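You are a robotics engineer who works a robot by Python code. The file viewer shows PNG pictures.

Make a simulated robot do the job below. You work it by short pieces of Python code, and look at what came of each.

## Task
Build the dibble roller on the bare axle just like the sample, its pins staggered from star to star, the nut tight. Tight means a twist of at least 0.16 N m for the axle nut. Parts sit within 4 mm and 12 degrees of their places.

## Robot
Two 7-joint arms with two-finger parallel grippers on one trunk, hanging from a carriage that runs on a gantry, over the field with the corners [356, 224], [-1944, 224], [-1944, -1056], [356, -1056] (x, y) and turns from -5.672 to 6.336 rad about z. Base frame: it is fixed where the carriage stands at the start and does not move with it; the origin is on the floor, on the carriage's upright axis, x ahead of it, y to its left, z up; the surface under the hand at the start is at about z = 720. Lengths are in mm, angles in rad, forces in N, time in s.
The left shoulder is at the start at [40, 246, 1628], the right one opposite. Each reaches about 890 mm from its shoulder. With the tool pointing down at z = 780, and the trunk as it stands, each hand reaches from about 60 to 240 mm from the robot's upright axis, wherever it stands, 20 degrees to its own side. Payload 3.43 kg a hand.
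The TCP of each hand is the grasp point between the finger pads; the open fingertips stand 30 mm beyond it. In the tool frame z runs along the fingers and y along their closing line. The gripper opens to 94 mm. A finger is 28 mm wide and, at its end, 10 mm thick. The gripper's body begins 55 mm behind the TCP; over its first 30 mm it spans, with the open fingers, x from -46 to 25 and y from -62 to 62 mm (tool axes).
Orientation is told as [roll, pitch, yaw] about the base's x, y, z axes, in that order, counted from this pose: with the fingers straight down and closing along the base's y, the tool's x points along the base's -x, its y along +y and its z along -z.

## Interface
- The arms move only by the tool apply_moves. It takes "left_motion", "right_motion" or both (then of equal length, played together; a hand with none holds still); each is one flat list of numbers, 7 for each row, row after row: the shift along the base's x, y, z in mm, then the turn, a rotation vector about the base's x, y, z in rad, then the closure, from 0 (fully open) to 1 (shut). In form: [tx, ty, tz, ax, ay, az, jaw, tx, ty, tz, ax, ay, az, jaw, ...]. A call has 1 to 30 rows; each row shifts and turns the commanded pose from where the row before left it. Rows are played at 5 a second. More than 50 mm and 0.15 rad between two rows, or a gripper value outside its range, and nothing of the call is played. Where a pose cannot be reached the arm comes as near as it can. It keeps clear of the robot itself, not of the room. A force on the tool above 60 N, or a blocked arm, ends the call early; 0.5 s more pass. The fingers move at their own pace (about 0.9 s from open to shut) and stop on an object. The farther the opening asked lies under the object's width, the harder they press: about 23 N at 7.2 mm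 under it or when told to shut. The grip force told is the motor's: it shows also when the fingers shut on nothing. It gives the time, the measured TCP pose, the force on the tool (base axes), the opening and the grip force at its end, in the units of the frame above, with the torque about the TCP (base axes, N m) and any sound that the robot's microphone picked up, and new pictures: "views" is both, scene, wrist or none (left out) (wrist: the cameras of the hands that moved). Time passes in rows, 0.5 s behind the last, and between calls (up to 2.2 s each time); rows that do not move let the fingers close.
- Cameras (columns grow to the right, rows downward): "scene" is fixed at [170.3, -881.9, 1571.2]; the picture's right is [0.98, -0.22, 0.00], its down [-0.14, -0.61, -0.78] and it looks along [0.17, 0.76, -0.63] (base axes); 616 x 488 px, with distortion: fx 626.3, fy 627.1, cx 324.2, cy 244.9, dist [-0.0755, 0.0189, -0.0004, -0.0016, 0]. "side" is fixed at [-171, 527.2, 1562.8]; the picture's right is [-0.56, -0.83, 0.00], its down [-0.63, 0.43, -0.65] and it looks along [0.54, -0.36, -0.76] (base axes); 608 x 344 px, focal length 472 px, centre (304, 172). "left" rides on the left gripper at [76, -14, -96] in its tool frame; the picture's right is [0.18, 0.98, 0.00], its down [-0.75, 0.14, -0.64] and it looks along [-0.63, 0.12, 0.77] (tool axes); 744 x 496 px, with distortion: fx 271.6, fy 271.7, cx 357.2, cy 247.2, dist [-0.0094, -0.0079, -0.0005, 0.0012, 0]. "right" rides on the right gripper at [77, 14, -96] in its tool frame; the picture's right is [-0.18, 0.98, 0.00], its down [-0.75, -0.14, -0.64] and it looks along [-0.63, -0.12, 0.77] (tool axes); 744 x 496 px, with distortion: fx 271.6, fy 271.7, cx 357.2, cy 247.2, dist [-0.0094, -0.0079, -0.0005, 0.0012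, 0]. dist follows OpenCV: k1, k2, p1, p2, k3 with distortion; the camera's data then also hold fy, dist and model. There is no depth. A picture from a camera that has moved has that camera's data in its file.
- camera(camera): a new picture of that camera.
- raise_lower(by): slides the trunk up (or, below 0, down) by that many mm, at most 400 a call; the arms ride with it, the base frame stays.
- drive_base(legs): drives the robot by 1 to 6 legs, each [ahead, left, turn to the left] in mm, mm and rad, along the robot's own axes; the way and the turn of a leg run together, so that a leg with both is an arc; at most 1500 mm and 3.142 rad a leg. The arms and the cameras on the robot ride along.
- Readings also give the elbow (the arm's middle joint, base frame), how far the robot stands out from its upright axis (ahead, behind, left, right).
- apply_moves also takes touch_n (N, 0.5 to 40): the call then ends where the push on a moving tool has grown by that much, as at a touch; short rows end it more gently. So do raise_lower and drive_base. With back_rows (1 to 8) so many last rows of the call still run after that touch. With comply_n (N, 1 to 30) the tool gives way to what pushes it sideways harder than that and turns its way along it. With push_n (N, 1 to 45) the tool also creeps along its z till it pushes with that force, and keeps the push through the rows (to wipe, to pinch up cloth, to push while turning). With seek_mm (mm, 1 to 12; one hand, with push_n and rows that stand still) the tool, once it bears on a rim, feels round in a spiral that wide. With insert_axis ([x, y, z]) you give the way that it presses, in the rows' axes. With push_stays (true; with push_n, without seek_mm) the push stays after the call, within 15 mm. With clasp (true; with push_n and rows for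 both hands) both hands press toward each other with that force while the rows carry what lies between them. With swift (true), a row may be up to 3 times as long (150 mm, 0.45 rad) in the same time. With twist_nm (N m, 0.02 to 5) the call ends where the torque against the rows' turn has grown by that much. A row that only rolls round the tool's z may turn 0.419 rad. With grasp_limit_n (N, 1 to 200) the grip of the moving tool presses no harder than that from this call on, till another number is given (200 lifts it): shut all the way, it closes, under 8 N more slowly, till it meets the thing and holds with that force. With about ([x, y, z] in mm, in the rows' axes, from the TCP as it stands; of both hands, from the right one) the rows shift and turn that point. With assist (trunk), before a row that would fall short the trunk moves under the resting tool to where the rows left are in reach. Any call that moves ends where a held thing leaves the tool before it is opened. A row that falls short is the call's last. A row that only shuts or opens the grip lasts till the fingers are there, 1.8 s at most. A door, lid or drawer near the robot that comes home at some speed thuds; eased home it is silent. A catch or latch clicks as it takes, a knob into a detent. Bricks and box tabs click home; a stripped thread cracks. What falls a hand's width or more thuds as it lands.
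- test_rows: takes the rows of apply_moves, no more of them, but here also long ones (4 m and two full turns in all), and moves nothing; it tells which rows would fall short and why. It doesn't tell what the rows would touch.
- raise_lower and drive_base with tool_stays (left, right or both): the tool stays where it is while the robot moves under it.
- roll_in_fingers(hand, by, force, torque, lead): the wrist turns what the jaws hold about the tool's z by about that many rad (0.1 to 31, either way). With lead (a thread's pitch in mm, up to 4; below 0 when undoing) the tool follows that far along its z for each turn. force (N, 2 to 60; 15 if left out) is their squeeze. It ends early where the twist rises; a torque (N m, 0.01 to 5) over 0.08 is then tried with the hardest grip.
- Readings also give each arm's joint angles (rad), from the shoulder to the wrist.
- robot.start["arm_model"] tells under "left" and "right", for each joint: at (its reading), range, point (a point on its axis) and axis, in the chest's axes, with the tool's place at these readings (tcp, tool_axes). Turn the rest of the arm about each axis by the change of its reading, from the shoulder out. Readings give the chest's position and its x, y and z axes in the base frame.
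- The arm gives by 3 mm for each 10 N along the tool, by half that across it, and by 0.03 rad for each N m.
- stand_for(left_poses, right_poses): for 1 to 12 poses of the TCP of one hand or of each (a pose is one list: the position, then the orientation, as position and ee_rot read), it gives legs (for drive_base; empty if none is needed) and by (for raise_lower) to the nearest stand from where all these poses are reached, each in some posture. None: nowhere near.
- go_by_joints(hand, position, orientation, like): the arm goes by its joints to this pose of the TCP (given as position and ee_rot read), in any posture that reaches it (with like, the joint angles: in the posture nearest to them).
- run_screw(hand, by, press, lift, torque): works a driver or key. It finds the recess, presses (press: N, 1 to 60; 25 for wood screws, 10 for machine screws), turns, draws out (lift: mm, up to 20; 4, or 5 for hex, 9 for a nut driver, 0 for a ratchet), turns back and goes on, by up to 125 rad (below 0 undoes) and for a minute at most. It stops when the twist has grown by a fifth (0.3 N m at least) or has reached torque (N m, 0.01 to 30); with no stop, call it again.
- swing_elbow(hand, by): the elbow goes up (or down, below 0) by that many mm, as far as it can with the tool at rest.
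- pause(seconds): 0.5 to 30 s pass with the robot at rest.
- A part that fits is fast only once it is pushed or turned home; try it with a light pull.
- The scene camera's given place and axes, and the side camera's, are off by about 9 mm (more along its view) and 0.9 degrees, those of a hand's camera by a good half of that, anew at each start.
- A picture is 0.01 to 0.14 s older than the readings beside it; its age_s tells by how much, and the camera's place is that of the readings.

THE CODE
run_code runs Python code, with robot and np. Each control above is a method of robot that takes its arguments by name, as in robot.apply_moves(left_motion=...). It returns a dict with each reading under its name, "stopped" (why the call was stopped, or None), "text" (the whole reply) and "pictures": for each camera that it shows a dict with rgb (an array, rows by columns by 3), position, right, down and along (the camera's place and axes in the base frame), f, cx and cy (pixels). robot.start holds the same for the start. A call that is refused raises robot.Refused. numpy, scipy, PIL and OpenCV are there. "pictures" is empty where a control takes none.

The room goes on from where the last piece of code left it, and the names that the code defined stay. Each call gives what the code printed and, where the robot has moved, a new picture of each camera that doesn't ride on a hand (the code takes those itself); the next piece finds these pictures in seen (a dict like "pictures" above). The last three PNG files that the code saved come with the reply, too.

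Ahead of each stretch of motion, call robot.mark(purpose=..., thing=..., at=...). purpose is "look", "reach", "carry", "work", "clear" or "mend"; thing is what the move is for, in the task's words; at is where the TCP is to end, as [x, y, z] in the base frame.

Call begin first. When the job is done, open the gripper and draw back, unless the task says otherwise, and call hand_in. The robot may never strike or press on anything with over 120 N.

Request:
begin()

```text
The code runs in /workdir/runs/start0.
clock: 0.0
left_position: [471.5, 177.3, 1087.9]
left_ee_rot: [0.001, -0.001, 0.001]
left_ft_force: [0.2, 0.3, -1.2]
left_ft_torque: [0.02, -0.01, 0.0]
left_opening: 94.0
left_finger_force: 0.0
left_joint angles: [0.129, -0.021, -0.166, 1.473, 0.047, -1.606, 0.12]
left_elbow: [112.2, 233.9, 1297.7]
right_position: [460.0, -221.8, 1137.6]
right_ee_rot: [0.0, 0.001, -0.001]
right_ft_force: [-0.3, -0.2, 0.5]
right_ft_torque: [0.02, -0.01, 0.02]
right_opening: 94.0
right_finger_force: 0.0
right_joint angles: [0.086, 0.005, -0.079, 1.665, 0.068, -1.751, 0.01]
right_elbow: [100.6, -245.8, 1292.9]
trunk travel left (down, up): [-781.0, 0.0]
robot x, y, heading: [-0.6, 0.6, 0.001]
stands out: [518.0, 94.0, 305.0, 304.0]
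chest position: [0.9, 0.7, 1627.9]
chest axes: [[1.0, 0.0, 0.0], [0.0, 1.0, 0.0], [0.0, 0.0, 1.0]]
at 0 s; pictures: scene, side
```

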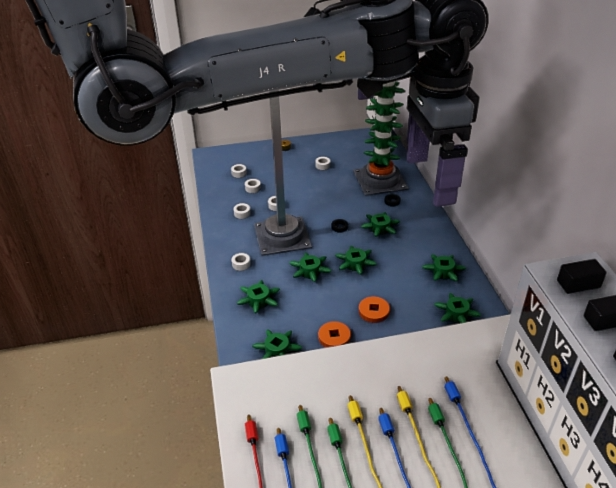

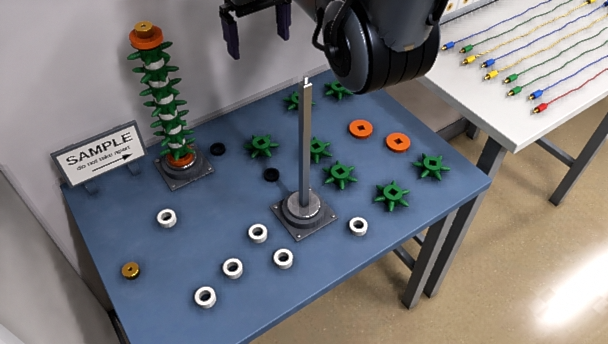

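```python
import numpy as np, cv2, json
from PIL import Image
print(robot.start.keys())
print(robot.start['arm_model'])
P={}
for c in ['scene','side','left','right']:
    r=robot.camera(camera=c)
    P[c]=r['pictures'][c]
    print(c,{k:v for k,v in P[c].items() if k!='rgb'})
def save(img,name,s=1,box=None):
    if box is not None:
        img=img[box[1]:box[3],box[0]:box[2]]
    img=cv2.resize(img,None,fx=s,fy=s,interpolation=cv2.INTER_CUBIC)
    Image.fromarray(img).save(name)
save(P['left']['rgb'],'l.png',2)
save(P['right']['rgb'],'r.png',2)
save(P['side']['rgb'],'s.png',3)
```

```text
dict_keys(['stopped', 'text', 'clock', 'left_position', 'left_ee_rot', 'left_ft_force', 'left_ft_torque', 'left_opening', 'left_finger_force', 'left_joint angles', 'left_elbow', 'right_position', 'right_ee_rot', 'right_ft_force', 'right_ft_torque', 'right_opening', 'right_finger_force', 'right_joint angles', 'right_elbow', 'trunk travel left (down, up)', 'robot x, y, heading', 'stands out', 'chest position', 'chest axes', 'pictures', 'arm_model'])
{'left': {'at': [0.1295, -0.02025, -0.1665, 1.47376, 0.04677, -1.60483, 0.12095], 'range': [[-1.15192, 2.96706], [-0.40143, 2.56563], [-2.56563, 2.56563], [0.03491, 2.51327], [-1.46608, 1.46608], [-2.00713, 2.00713], [-3.00197, 3.00197]], 'point': [[40.0, 173.2, 0.0], [40.0, 246.2, 0.0], [53.1, 244.1, -100.7], [114.3, 234.1, -331.8], [394.3, 186.7, -353.4], [471.8, 177.3, -350.7], [471.8, 177.3, -405.7]], 'axis': [[0.0, -1.0, 0.0], [0.9916, 0.0, 0.1292], [-0.1292, 0.0203, 0.9914], [-0.167, -0.986, -0.0016], [-0.0338, 0.0041, 0.9994], [-0.1206, -0.9927, 0.0], [0.0, 0.0, 1.0]], 'slides': [False, False, False, False, False, False, False], 'tcp': [471.8, 177.3, -540.7], 'tool_axes': [[-1.0, 0.0, 0.0], [0.0, 1.0, 0.0], [0.0, 0.0, -1.0]]}, 'right':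 {'at': [0.08587, 0.00541, -0.07802, 1.66417, 0.06772, -1.74987, 0.01047], 'range': [[-1.15192, 2.96706], [-0.40143, 2.56563], [-2.56563, 2.56563], [0.03491, 2.51327], [-1.46608, 1.46608], [-2.00713, 2.00713], [-3.00197, 3.00197]], 'point': [[40.0, -173.2, 0.0], [40.0, -246.2, 0.0], [48.7, -246.7, -101.2], [100.1, -245.6, -334.9], [383.4, -223.4, -315.3], [460.3, -222.6, -301.4], [460.3, -222.6, -356.4]], 'axis': [[0.0, -1.0, 0.0], [-0.9963, 0.0, -0.0858], [0.0858, -0.0055, -0.9963], [0.0771, -0.9969, 0.0121], [0.1782, 0.0018, -0.984], [0.0105, -0.9999, 0.0], [0.0001, 0.0, -1.0]], 'slides': [False, False, False, False, False, False, False], 'tcp': [460.3, -222.6, -491.4], 'tool_axes': [[-1.0, 0.0001, -0.0001], [0.0001, 1.0, 0.0], [0.0001, 0.0, -1.0]]}}
scene {'position': array([ 170.3, -881.9, 1571.2]), 'right': array([ 0.9753, -0.2211,  0.    ]), 'down': array([-0.1385, -0.6108, -0.7796]), 'along': array([ 0.1723,  0.7603, -0.6263]), 'f': 626.3, 'cx': 324.2, 'cy': 244.9, 'fy': 627.1, 'dist': array([-0.0755,  0.0189, -0.0004, -0.0016,  0.    ]), 'model': 'radial', 'age_s': 0.04}
side {'position': array([-171. ,  527.2, 1562.8]), 'right': array([-0.5623, -0.827 ,  0.    ]), 'down': array([-0.6302,  0.4285, -0.6475]), 'along': array([ 0.5355, -0.3641, -0.762 ]), 'f': 471.6, 'cx': 304.0, 'cy': 172.0, 'age_s': 0.067}
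left {'position': array([ 395.5,  163.3, 1183.2]), 'right': array([-1.834e-01,  9.830e-01,  5.000e-04]), 'down': array([0.7543, 0.1404, 0.6413]), 'along': array([ 0.6303,  0.118 , -0.7673]), 'f': 271.6, 'cx': 357.2, 'cy': 247.2, 'fy': 271.7, 'dist': array([-0.0094, -0.0079, -0.0005,  0.0012,  0.    ]), 'model': 'radial', 'age_s': 0.037}
right {'position': array([ 383.1, -206.9, 1231.9]), 'right': array([1.839e-01, 9.830e-01, 8.000e-04]), 'down': array([ 0.754 , -0.1415,  0.6414]), 'along': array([ 0.6306, -0.1174, -0.7671]), 'f': 271.6, 'cx': 357.2, 'cy': 247.2, 'fy': 271.7, 'dist': array([-0.0094, -0.0079, -0.0005,  0.0012,  0.    ]), 'model': 'radial', 'age_s': 0.038}
at 0 s; pictures: l.png, r.png, s.png
```

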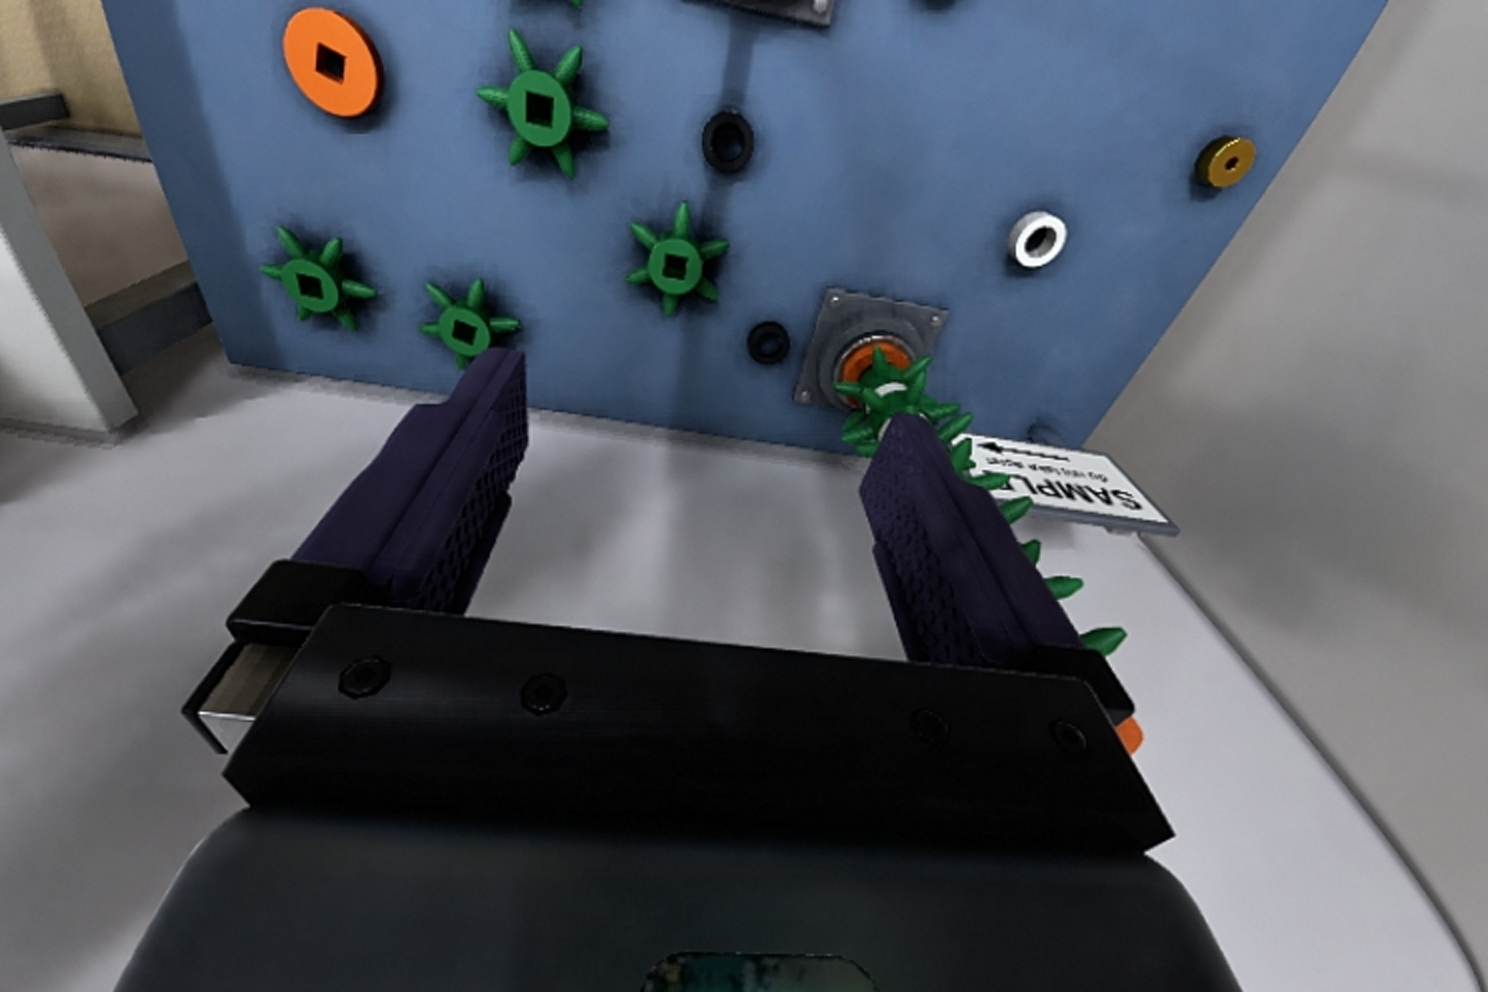

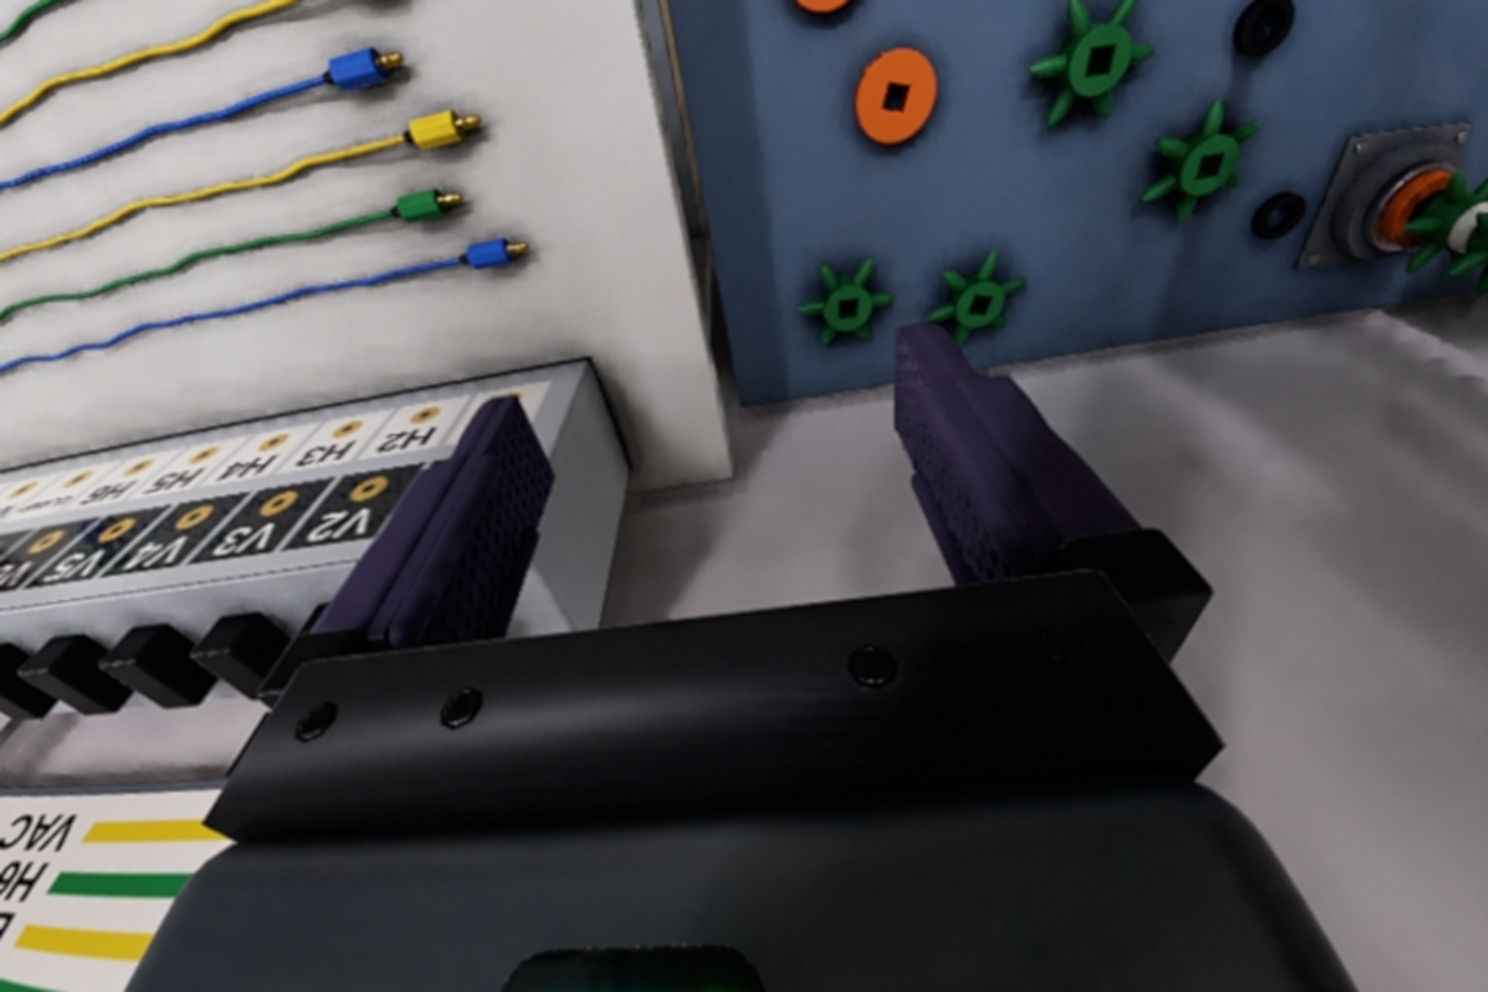

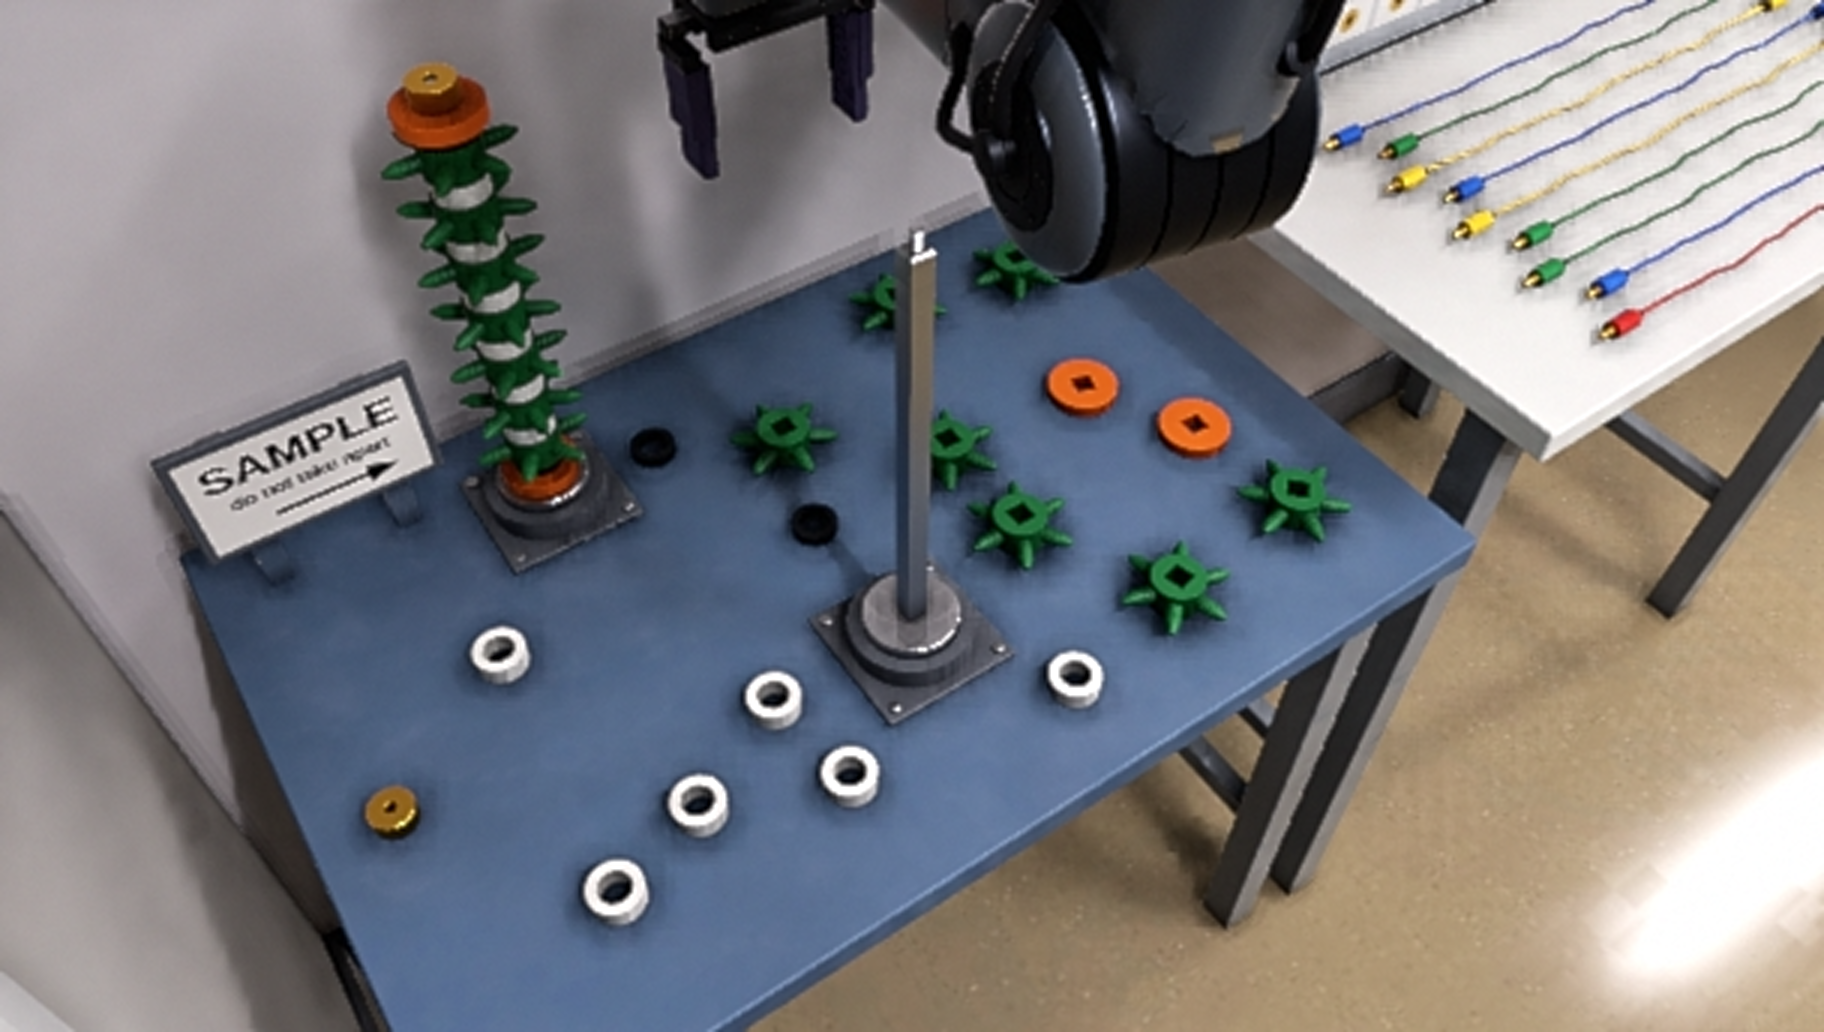

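```python
def avg(c,n=8):
    ims=[]
    for i in range(n):
        p=robot.camera(camera=c)['pictures'][c]
        ims.append(p['rgb'].astype(np.float32))
    p=dict(p); p['rgb']=np.clip(np.mean(ims,0),0,255).astype(np.uint8)
    return p
for c in P: P[c]=avg(c,8)
P0=dict(P)
def savel(img,name,s=1,box=None,gam=1):
    if box is not None:
        img=img[box[1]:box[3],box[0]:box[2]]
    img=(255*(img/255.)**gam).astype(np.uint8)
    img=cv2.resize(img,None,fx=s,fy=s,interpolation=cv2.INTER_LANCZOS4)
    Image.fromarray(img).save(name)
savel(P['side']['rgb'],'a.png',7,(110,10,230,200),0.75)
savel(P['scene']['rgb'],'b.png',9,(340,70,430,210),0.75)
savel(P['scene']['rgb'],'c.png',4,(190,70,520,380),0.85)
```

```text
at 0 s; pictures: a.png, b.png, c.png
```

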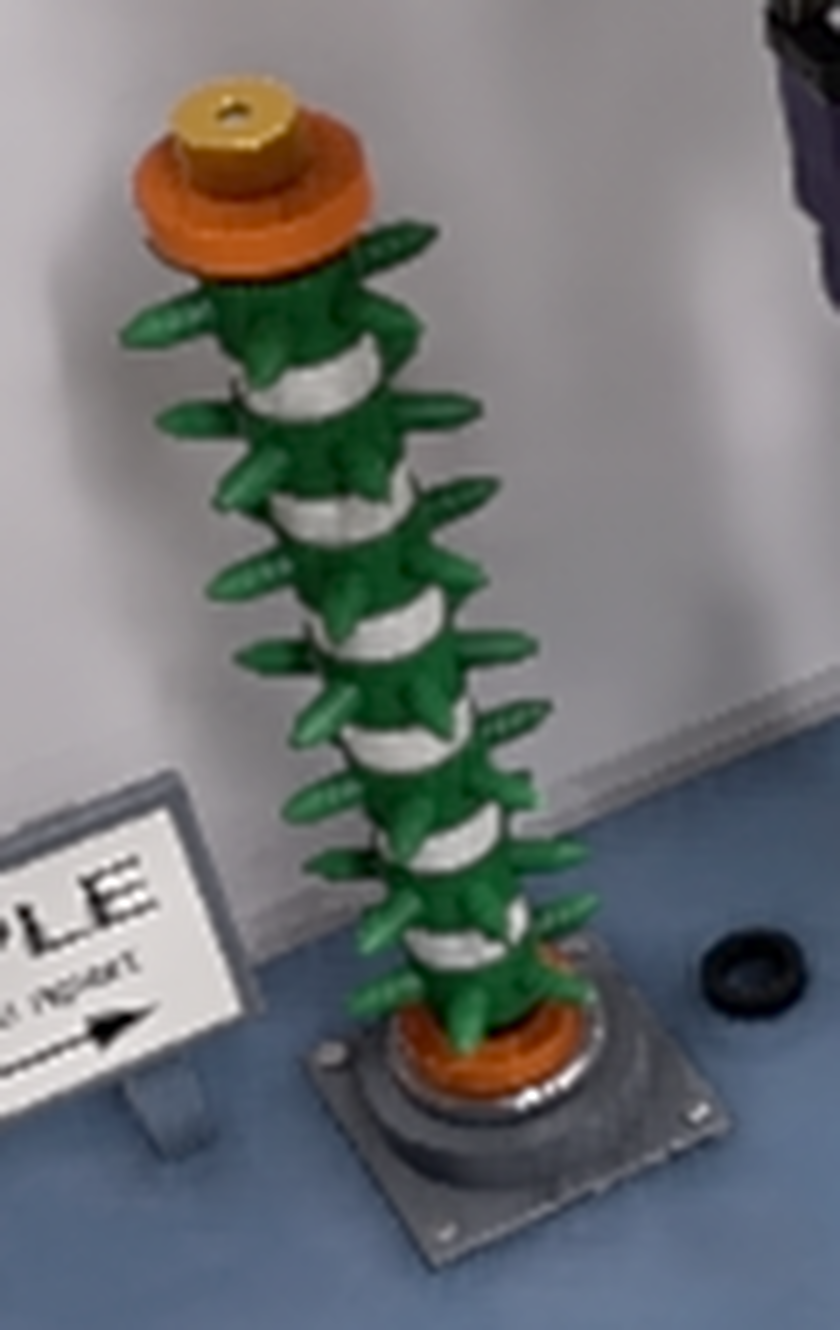

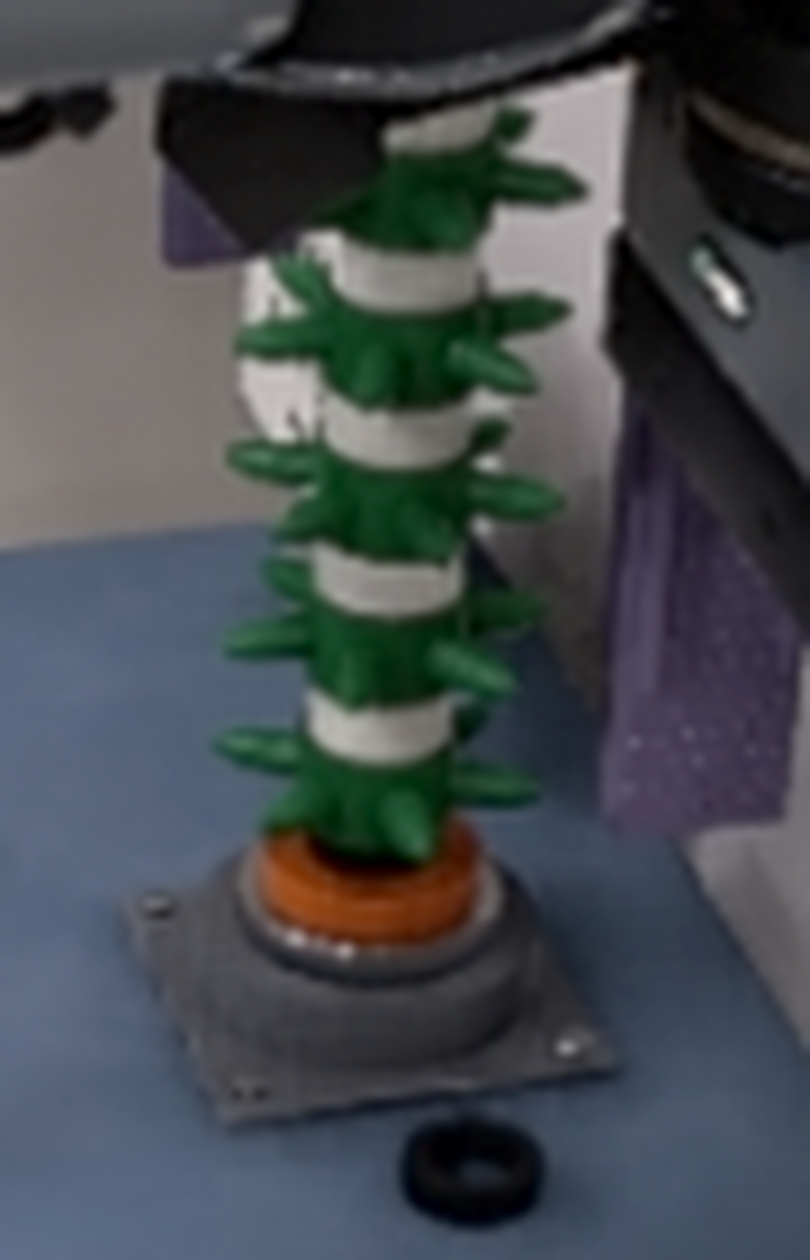

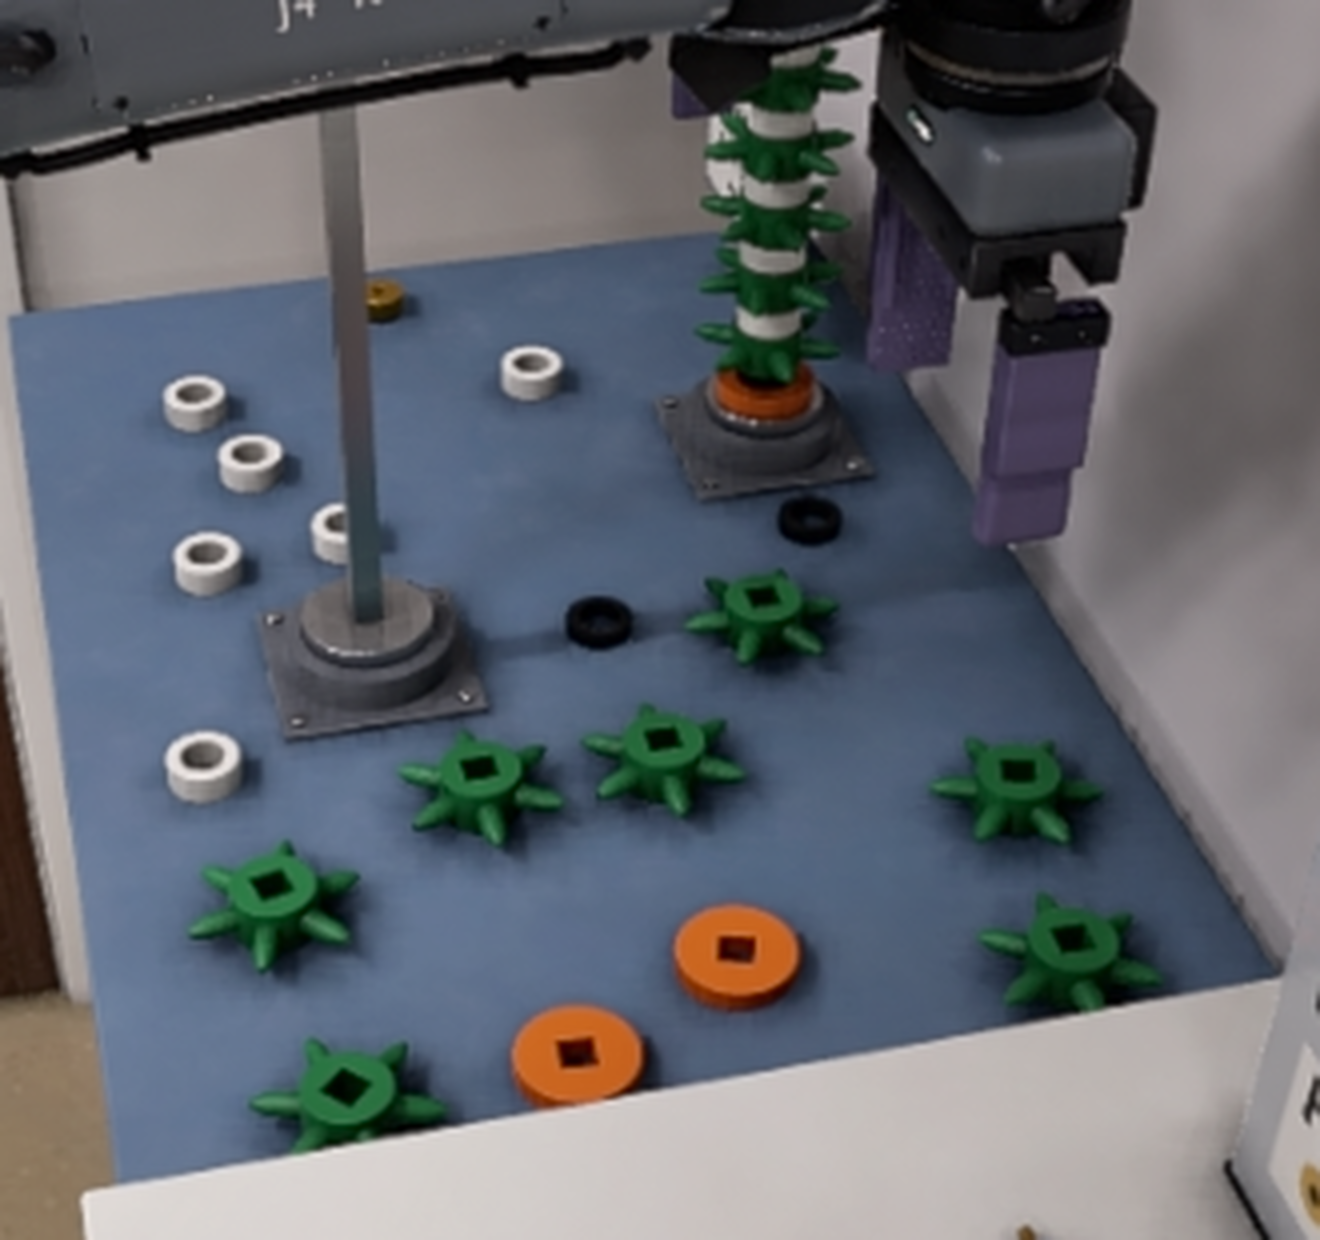

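```python
from scipy.spatial.transform import Rotation as Rot
from scipy.optimize import least_squares
def camRt(p):
    R=np.array([p['right'],p['down'],p['along']],float)
    u,s,vt=np.linalg.svd(R); R=u@vt
    return R,np.array(p['position'],float)
def camK(p):
    return np.array([[p['f'],0,p['cx']],[0,p.get('fy',p['f']),p['cy']],[0,0,1.]]), np.array(p.get('dist',np.zeros(5)),float)
def proj(p,X):
    X=np.atleast_2d(np.array(X,float)); R,t=camRt(p); K,d=camK(p)
    Y=(X-t)@R.T
    x=Y[:,0]/Y[:,2]; y=Y[:,1]/Y[:,2]; r2=x*x+y*y
    k=1+d[0]*r2+d[1]*r2*r2+d[4]*r2**3
    xd=x*k+2*d[2]*x*y+d[3]*(r2+2*x*x); yd=y*k+d[2]*(r2+2*y*y)+2*d[3]*x*y
    return np.stack([K[0,0]*xd+K[0,2],K[1,1]*yd+K[1,2]],1)
def ray(p,uv):
    R,t=camRt(p); K,d=camK(p)
    uv=np.array(uv,float).reshape(-1,1,2)
    n=cv2.undistortPointsIter(uv,K,d,None,None,(3,50,1e-9)).reshape(-1,2)
    D=np.c_[n,np.ones(len(n))]@R
    return t,D/np.linalg.norm(D,axis=1)[:,None]
def onz(p,uv,z):
    t,D=ray(p,uv); return t+D*((z-t[2])/D[:,2])[:,None]
def tri(obs):
    A=np.zeros((3,3));b=np.zeros(3)
    for p,uv in obs:
        t,D=ray(p,uv); D=D[0]; M=np.eye(3)-np.outer(D,D); A+=M; b+=M@t
    return np.linalg.solve(A,b)
def un(u,v,s,box=(0,0)): return ((u+.5)/s-.5+box[0],(v+.5)/s-.5+box[1])
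sc=lambda u,v: un(u,v,4,(190,70)); sd=lambda u,v: un(u,v,3); hh=lambda u,v: un(u,v,2)
O={
 'S1':dict(scene=sc(763,596),side=sd(783,425),left=hh(675,266),right=hh(1210,165)),
 'S2':dict(scene=sc(662,738),side=sd(948,434),left=hh(540,108),right=hh(1101,60)),
 'S3':dict(scene=sc(479,768),side=sd(1020,513)),
 'S4':dict(scene=sc(272,885),side=sd(1179,576)),
 'S5':dict(scene=sc(346,1087),side=sd(1299,488)),
 'S6':dict(scene=sc(1018,771),left=hh(464,331),right=hh(981,302)),
 'S7':dict(scene=sc(1072,938),left=hh(310,286),right=hh(848,308)),
 'D1':dict(scene=sc(736,948),side=sd(1083,382),left=hh(331,63),right=hh(896,96)),
 'D2':dict(scene=sc(577,1052),side=sd(1195,424)),
 'K1':dict(scene=sc(599,615),side=sd(814,521),left=hh(728,140),right=hh(1265,25)),
 'K2':dict(scene=sc(810,514),side=sd(653,443),left=hh(769,343),right=hh(1279,216)),
 'W1':dict(scene=sc(203,755),side=sd(1076,672)),
 'W2':dict(scene=sc(208,552),side=sd(849,769)),
 'W3':dict(scene=sc(343,522),side=sd(773,693)),
 'W4':dict(scene=sc(251,453),side=sd(698,798)),
 'W5':dict(scene=sc(195,393),side=sd(615,885)),
 'W6':dict(scene=sc(532,363),side=sd(499,648),left=hh(1039,240)),
 'N':dict(scene=sc(379,292),side=sd(391,806),left=hh(1231,163)),
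 'AB':dict(scene=sc(367,615),side=sd(911,612)),
}
for k,o in O.items():
    X=tri([(P0[c],uv) for c,uv in o.items()])
    print(k,X.round(1),{c:(proj(P0[c],X)[0]-uv).round(1) for c,uv in o.items()})
savel(P['side']['rgb'],'a.png',7,(260,60,460,250),0.85)
savel(P['left']['rgb'],'b.png',5,(120,0,400,200),0.85)
savel(P['side']['rgb'],'c.png',7,(100,170,320,320),0.85)
```

```text
S1 [530.2 164.2 753.7] {'scene': array([-1.5,  2.7]), 'side': array([ 3.9, -0.2]), 'left': array([4.3, 0.8]), 'right': array([3.1, 6. ])}
S2 [446.9  62.2 754.5] {'scene': array([-1. ,  1.5]), 'side': array([4. , 0.1]), 'left': array([3.6, 0.3]), 'right': array([3.4, 6.7])}
S3 [356.3  69.9 750.1] {'scene': array([ 0.5, -0.4]), 'side': array([0.4, 0.4])}
S4 [242.9   9.2 748.3] {'scene': array([ 1.1, -0.7]), 'side': array([0.8, 0.8])}
S5 [ 256.9 -125.5  746.1] {'scene': array([ 1.3, -0.8]), 'side': array([0.9, 0.8])}
S6 [608.9  -6.  757.5] {'scene': array([-3.1,  1.8]), 'left': array([-0.6, -1.3]), 'right': array([0.9, 5.2])}
S7 [ 592.3 -122.4  756.2] {'scene': array([-2.6,  1.5]), 'left': array([-0.8, -1.9]), 'right': array([1.1, 4.6])}
D1 [446.1 -75.7 738.7] {'scene': array([-1.4,  1. ]), 'side': array([ 4. , -0.5]), 'left': array([ 4.1, -0.2]), 'right': array([3.4, 6.9])}
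D2 [ 363.5 -115.5  732.5] {'scene': array([ 0.7, -0.5]), 'side': array([0.5, 0.5])}
K1 [444.6 188.5 736.4] {'scene': array([-1.2,  3. ]), 'side': array([ 4.2, -0.4]), 'left': array([4.7, 0.8]), 'right': array([4.1, 6.3])}
K2 [586.4 253.9 736.3] {'scene': array([-1.6,  3.6]), 'side': array([3.6, 0.1]), 'left': array([3.8, 1.5]), 'right': array([3.6, 5.4])}
W1 [222.3 120.8 742.2] {'scene': array([ 0.9, -0.6]), 'side': array([0.8, 0.8])}
W2 [245.3 294.  746.1] {'scene': array([ 0.5, -0.3]), 'side': array([0.4, 0.5])}
W3 [324.6 305.4 746.7] {'scene': array([ 0.3, -0.2]), 'side': array([0.3, 0.3])}
W4 [281.9 386.9 748.2] {'scene': array([ 0.2, -0.1]), 'side': array([0.2, 0.2])}
W5 [256.5 458.6 750.2] {'scene': array([ 0.1, -0.1]), 'side': array([0.1, 0.1])}
W6 [465.5 439.  746.4] {'scene': array([-0.1,  2.9]), 'side': array([ 3. , -1.1]), 'left': array([7.2, 3.7])}
N [388.7 548.1 745.8] {'scene': array([0.5, 3.1]), 'side': array([ 2.8, -0.8]), 'left': array([8.9, 2.9])}
AB [320.  194.6 761.1] {'scene': array([ 0.2, -0.2]), 'side': array([0.2, 0.2])}
at 0 s; pictures: a.png, b.png, c.png
```

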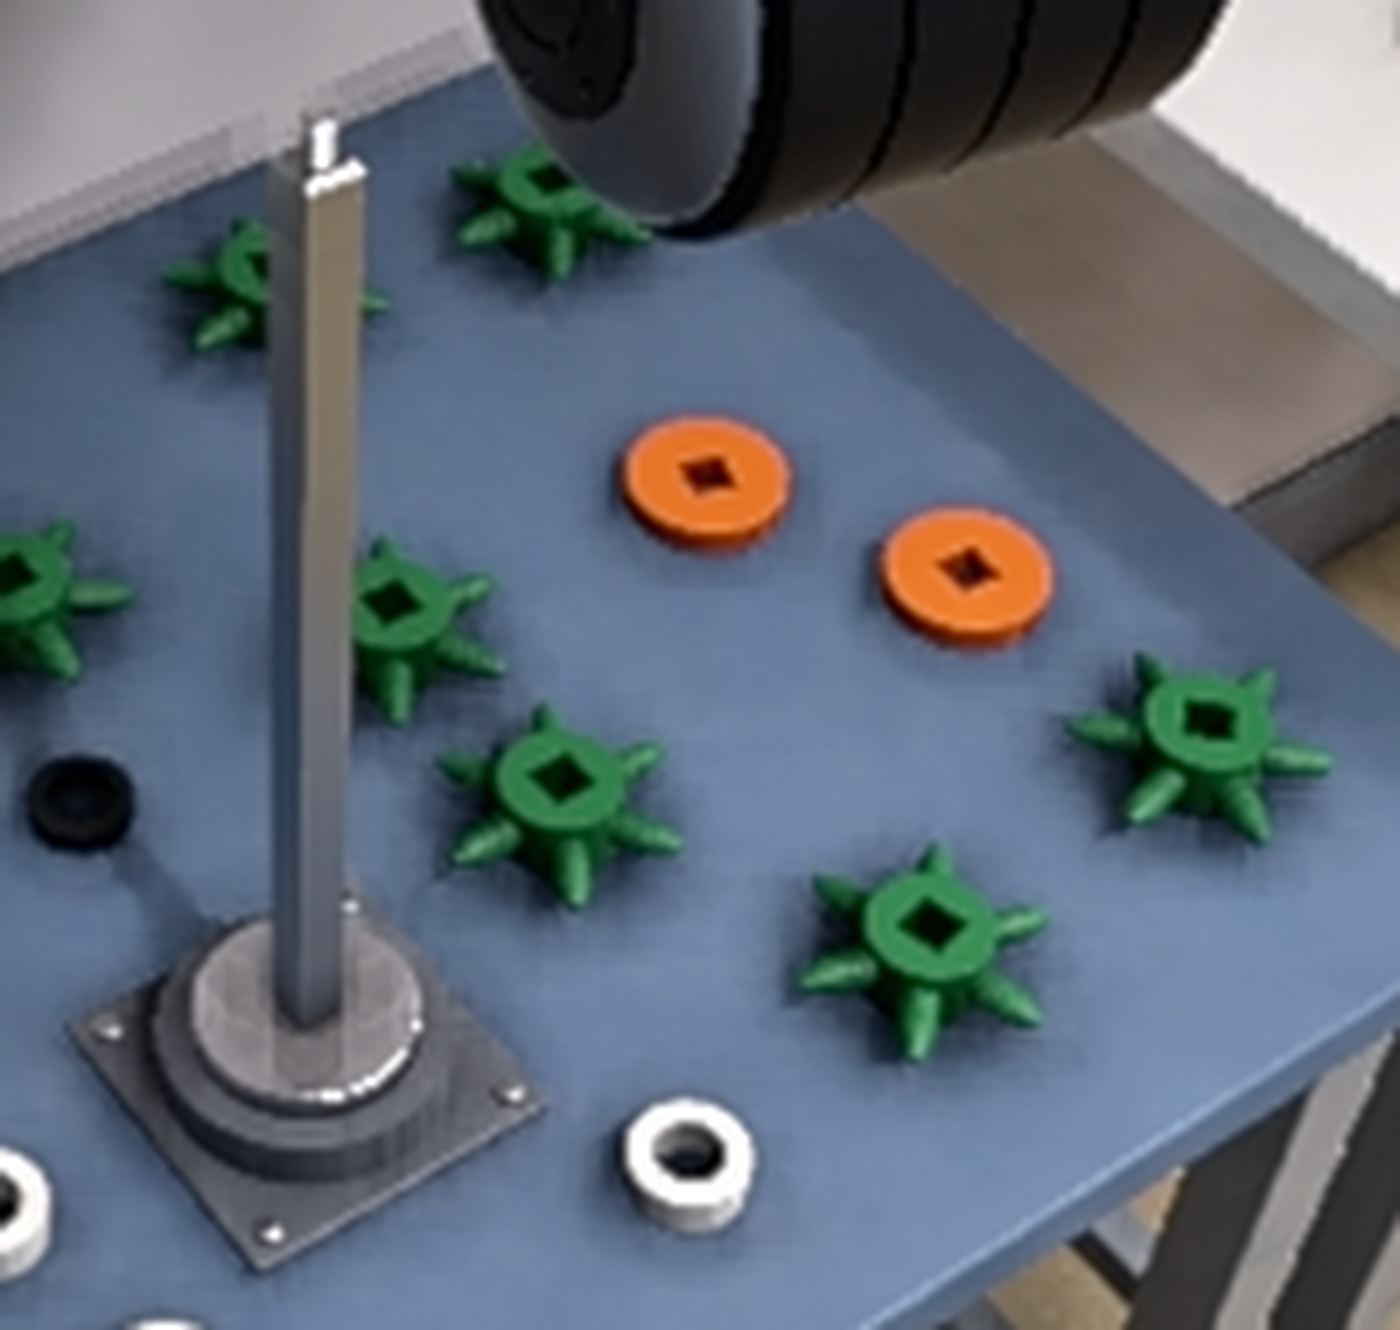

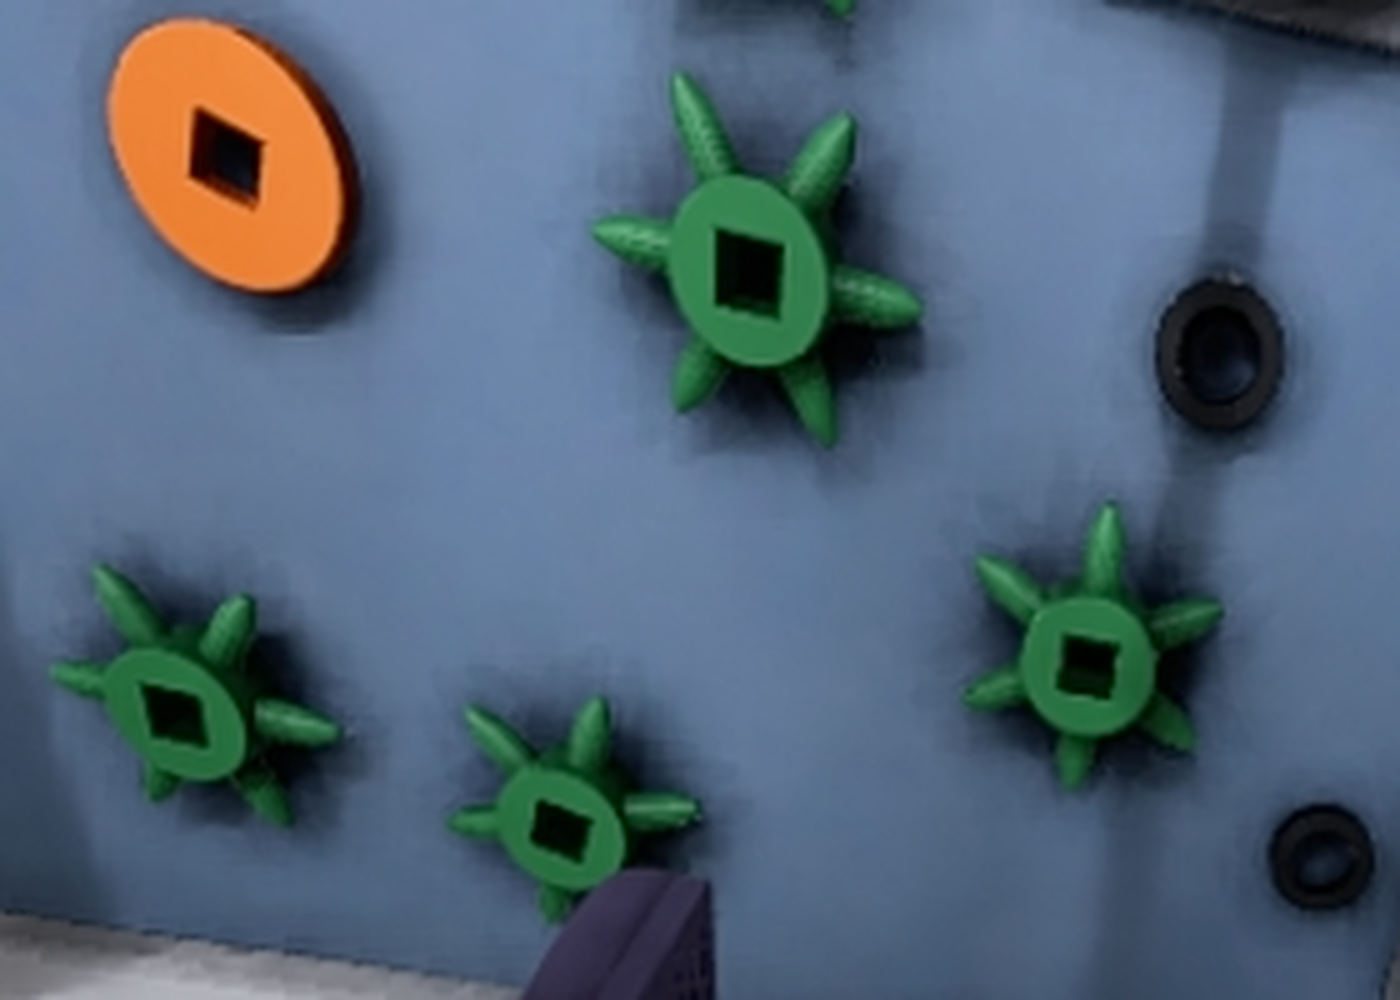

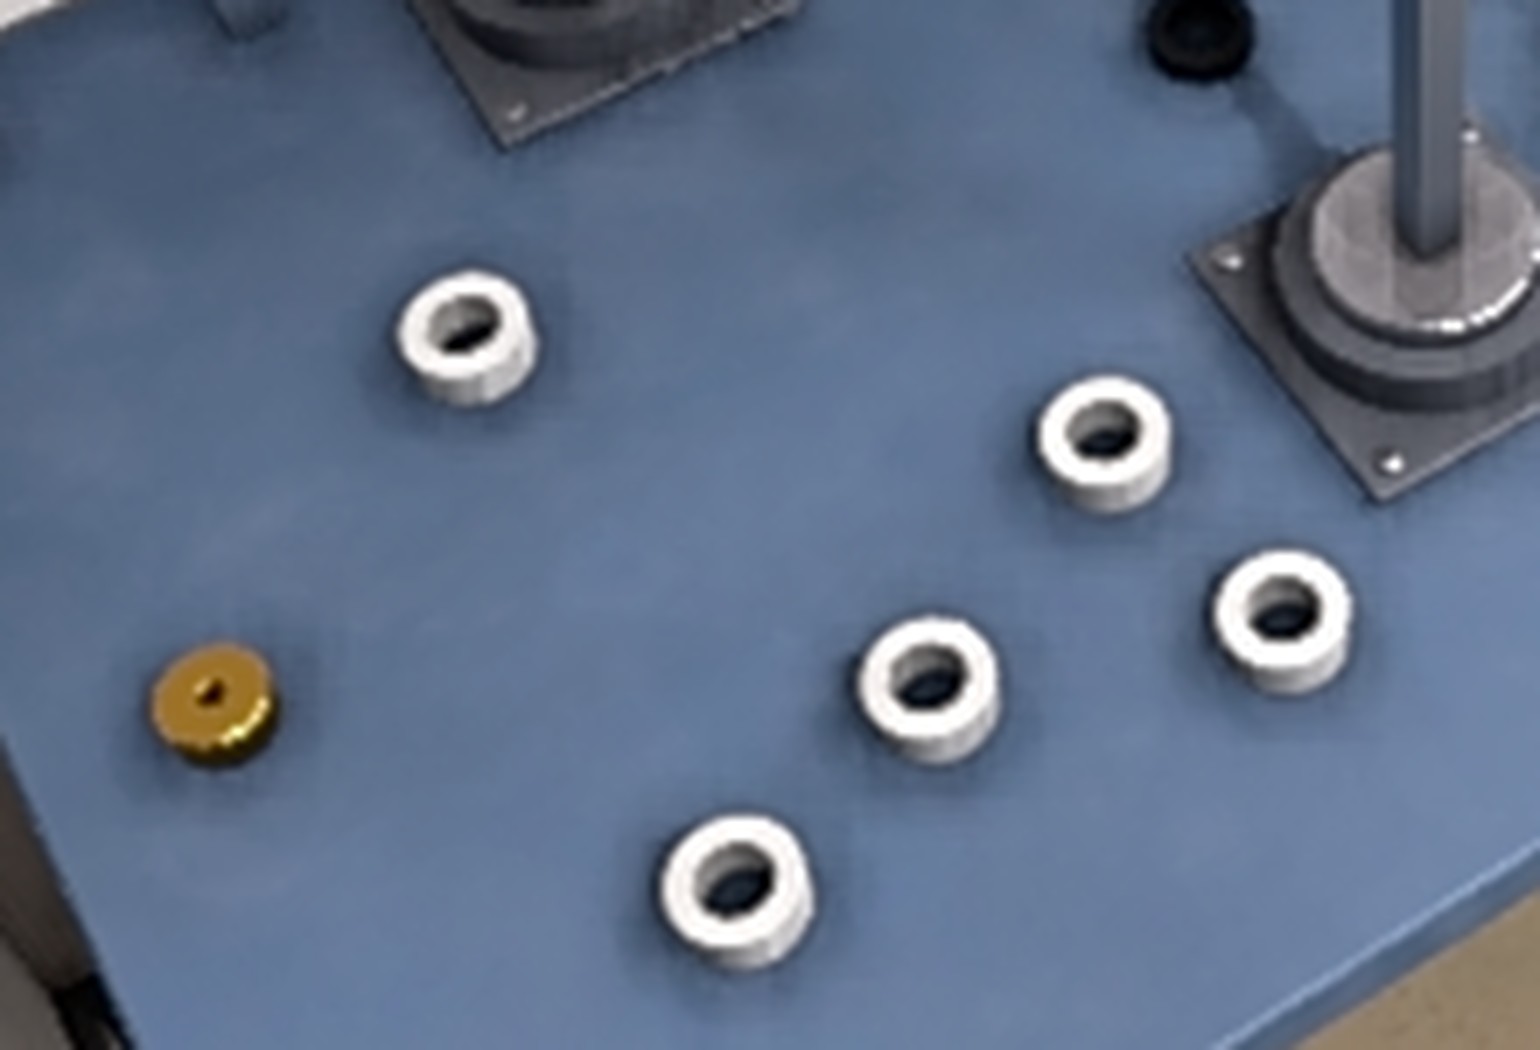

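```python
s7a=lambda u,v: un(u,v,7,(260,60)); s7b=lambda u,v: un(u,v,7,(110,10)); c9=lambda u,v: un(u,v,9,(340,70))
O.update({
 'B1':dict(side=s7a(272,1233),scene=sc(275,620)),
 'B2':dict(side=s7a(513,1094),scene=sc(297,721)),
 'B3':dict(side=s7a(351,906),scene=sc(465,696)),
 'B4':dict(side=s7b(446,1233),scene=c9(157,905),left=hh(937,321),right=hh(1461,134)),
 'B5':dict(side=s7b(698,1113),scene=c9(248,1092),left=hh(835,299),right=hh(1360,146)),
 'B6':dict(scene=c9(571,1046),left=hh(807,397),right=hh(1313,258)),
 'T1':dict(scene=sc(1280,970),left=hh(230,363),right=hh(742,406)) ,
})
del O['T1']
def adj(p,d):
    q=dict(p); R,t=camRt(p); R2=R@Rot.from_rotvec(d[3:]).as_matrix().T
    q['right'],q['down'],q['along']=R2; q['position']=t+d[:3]; return q
cams=['scene','side','left','right']
keys=list(O); groups=sorted(set(k[0] for k in keys))
X0={k:tri([(P0[c],uv) for c,uv in O[k].items()]) for k in keys}
def unpack(x):
    C={c:adj(P0[c],x[6*i:6*i+6]) for i,c in enumerate(cams)}
    zs=dict(zip(groups,x[24:24+len(groups)]))
    xy=x[24+len(groups):].reshape(-1,2)
    return C,{k:np.r_[xy[i],zs[k[0]]] for i,k in enumerate(keys)}
def res(x):
    C,X=unpack(x); r=[]
    for k in keys:
        for c,uv in O[k].items(): r+=list((proj(C[c],X[k])[0]-uv)/0.4)
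    for i,c in enumerate(cams):
        s=1 if i<2 else .55
        r+=list(x[6*i:6*i+3]/(6*s))+list(x[6*i+3:6*i+6]/(0.01*s))
    return np.array(r)
x0=np.r_[np.zeros(24),[np.mean([X0[k][2] for k in keys if k[0]==g]) for g in groups],np.array([X0[k][:2] for k in keys]).ravel()]
s=least_squares(res,x0,x_scale='jac',loss='soft_l1')
C,X=unpack(s.x)
print(s.x[:24].reshape(4,6).round(3))
for k in keys: print(k,X[k].round(1),{c:(proj(C[c],X[k])[0]-uv).round(1) for c,uv in O[k].items()})
print(np.sqrt(np.diag(np.linalg.inv(s.jac.T@s.jac)))[24:40].round(1))
```

```text
[[-1.142e+00  8.004e+00  5.920e-01 -1.400e-02  7.000e-03 -2.000e-03]
 [-5.789e+00 -3.430e+00  4.756e+00 -4.000e-03  1.000e-02 -2.000e-03]
 [-7.610e-01  9.400e-01 -1.601e+00  5.000e-03  9.000e-03 -2.000e-03]
 [ 3.323e+00 -1.622e+00  1.350e-01 -2.000e-03 -2.000e-03 -0.000e+00]]
S1 [527.9 160.7 743.7] {'scene': array([-0. ,  0.1]), 'side': array([-0. ,  0.2]), 'left': array([0.2, 0. ]), 'right': array([-0.2,  0. ])}
S2 [443.6  58.5 743.7] {'scene': array([ 0.1, -0.1]), 'side': array([-0.2,  1.1]), 'left': array([-0.1,  0.1]), 'right': array([-0.1, -0.2])}
S3 [348.   57.7 743.7] {'scene': array([ 0. , -0.3]), 'side': array([ 0.2, -0. ])}
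S4 [234.4  -3.  743.7] {'scene': array([-0. , -0.2]), 'side': array([ 0.1, -0.1])}
S5 [ 247.6 -137.3  743.7] {'scene': array([-0., -0.]), 'side': array([ 0., -0.])}
S6 [610.6  -6.1 743.7] {'scene': array([-0.4, -0.3]), 'left': array([ 0.1, -0.1]), 'right': array([-0.3,  0.5])}
S7 [ 593.3 -124.2  743.7] {'scene': array([ 0.4, -0. ]), 'left': array([-0. , -0.1]), 'right': array([ 0.1, -0.1])}
D1 [442.5 -81.1 729.4] {'scene': array([0.1, 0.2]), 'side': array([0.1, 0.1]), 'left': array([ 0. , -0.2]), 'right': array([0.1, 0.2])}
D2 [ 354.  -127.5  729.4] {'scene': array([-0.1, -0. ]), 'side': array([ 0. , -0.2])}
K1 [441.7 185.2 725.7] {'scene': array([-0.1,  0.7]), 'side': array([0.2, 0.1]), 'left': array([-0.2,  0.5]), 'right': array([ 0.4, -0.1])}
K2 [584.6 250.6 725.7] {'scene': array([-0. ,  0.6]), 'side': array([-0. ,  0.2]), 'left': array([-0.4,  0.5]), 'right': array([ 0.3, -0.1])}
W1 [214.5 108.9 734.7] {'scene': array([0.1, 0. ]), 'side': array([0. , 0.1])}
W2 [238.6 283.2 734.7] {'scene': array([ 0.1, -0. ]), 'side': array([0. , 0.1])}
W3 [318.3 294.7 734.7] {'scene': array([ 0.3, -0.1]), 'side': array([0.1, 0.2])}
W4 [276.  377.1 734.7] {'scene': array([ 0.1, -0.1]), 'side': array([0.1, 0. ])}
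W5 [251.2 450.1 734.7] {'scene': array([0.1, 0.1]), 'side': array([0. , 0.1])}
W6 [460.4 435.7 734.7] {'scene': array([-0.2,  0.1]), 'side': array([ 0.4, -0.3]), 'left': array([0.4, 0.3])}
N [384.  546.3 733.5] {'scene': array([ 0.3, -0.1]), 'side': array([-0.1,  0. ]), 'left': array([-0. , -0.2])}
AB [312.9 183.  751.8] {'scene': array([-0.1,  0.1]), 'side': array([-0.1, -0.1])}
B1 [267.  226.3 724.2] {'side': array([-0.1, -0.4]), 'scene': array([-0.3, -0.1])}
B2 [266.4 136.9 724.2] {'side': array([-0.1,  0. ]), 'scene': array([0. , 0.1])}
B3 [355.9 136.5 724.2] {'side': array([-0.3, -0.2]), 'scene': array([-0.3,  0.3])}
B4 [537.2 388.9 724.2] {'side': array([-0.5, -0.3]), 'scene': array([-0.2,  0. ]), 'left': array([-0.1, -0.9]), 'right': array([0. , 0.2])}
B5 [536.6 297.1 724.2] {'side': array([-0.1, -0.1]), 'scene': array([-0.4, -0.1]), 'left': array([0.2, 0.2]), 'right': array([-0.7, -0.2])}
B6 [629.1 299.7 724.2] {'scene': array([ 0.5, -0.6]), 'left': array([-0. , -0.6]), 'right': array([0., 0.])}
[4.7 4.8 4.9 4.9 4.9 4.7 4.8 3.9 3.1 3.6 2.8 3.4 3.  3.4 3.  3.3]
at 0 s; pictures: none, as the robot has not moved
```

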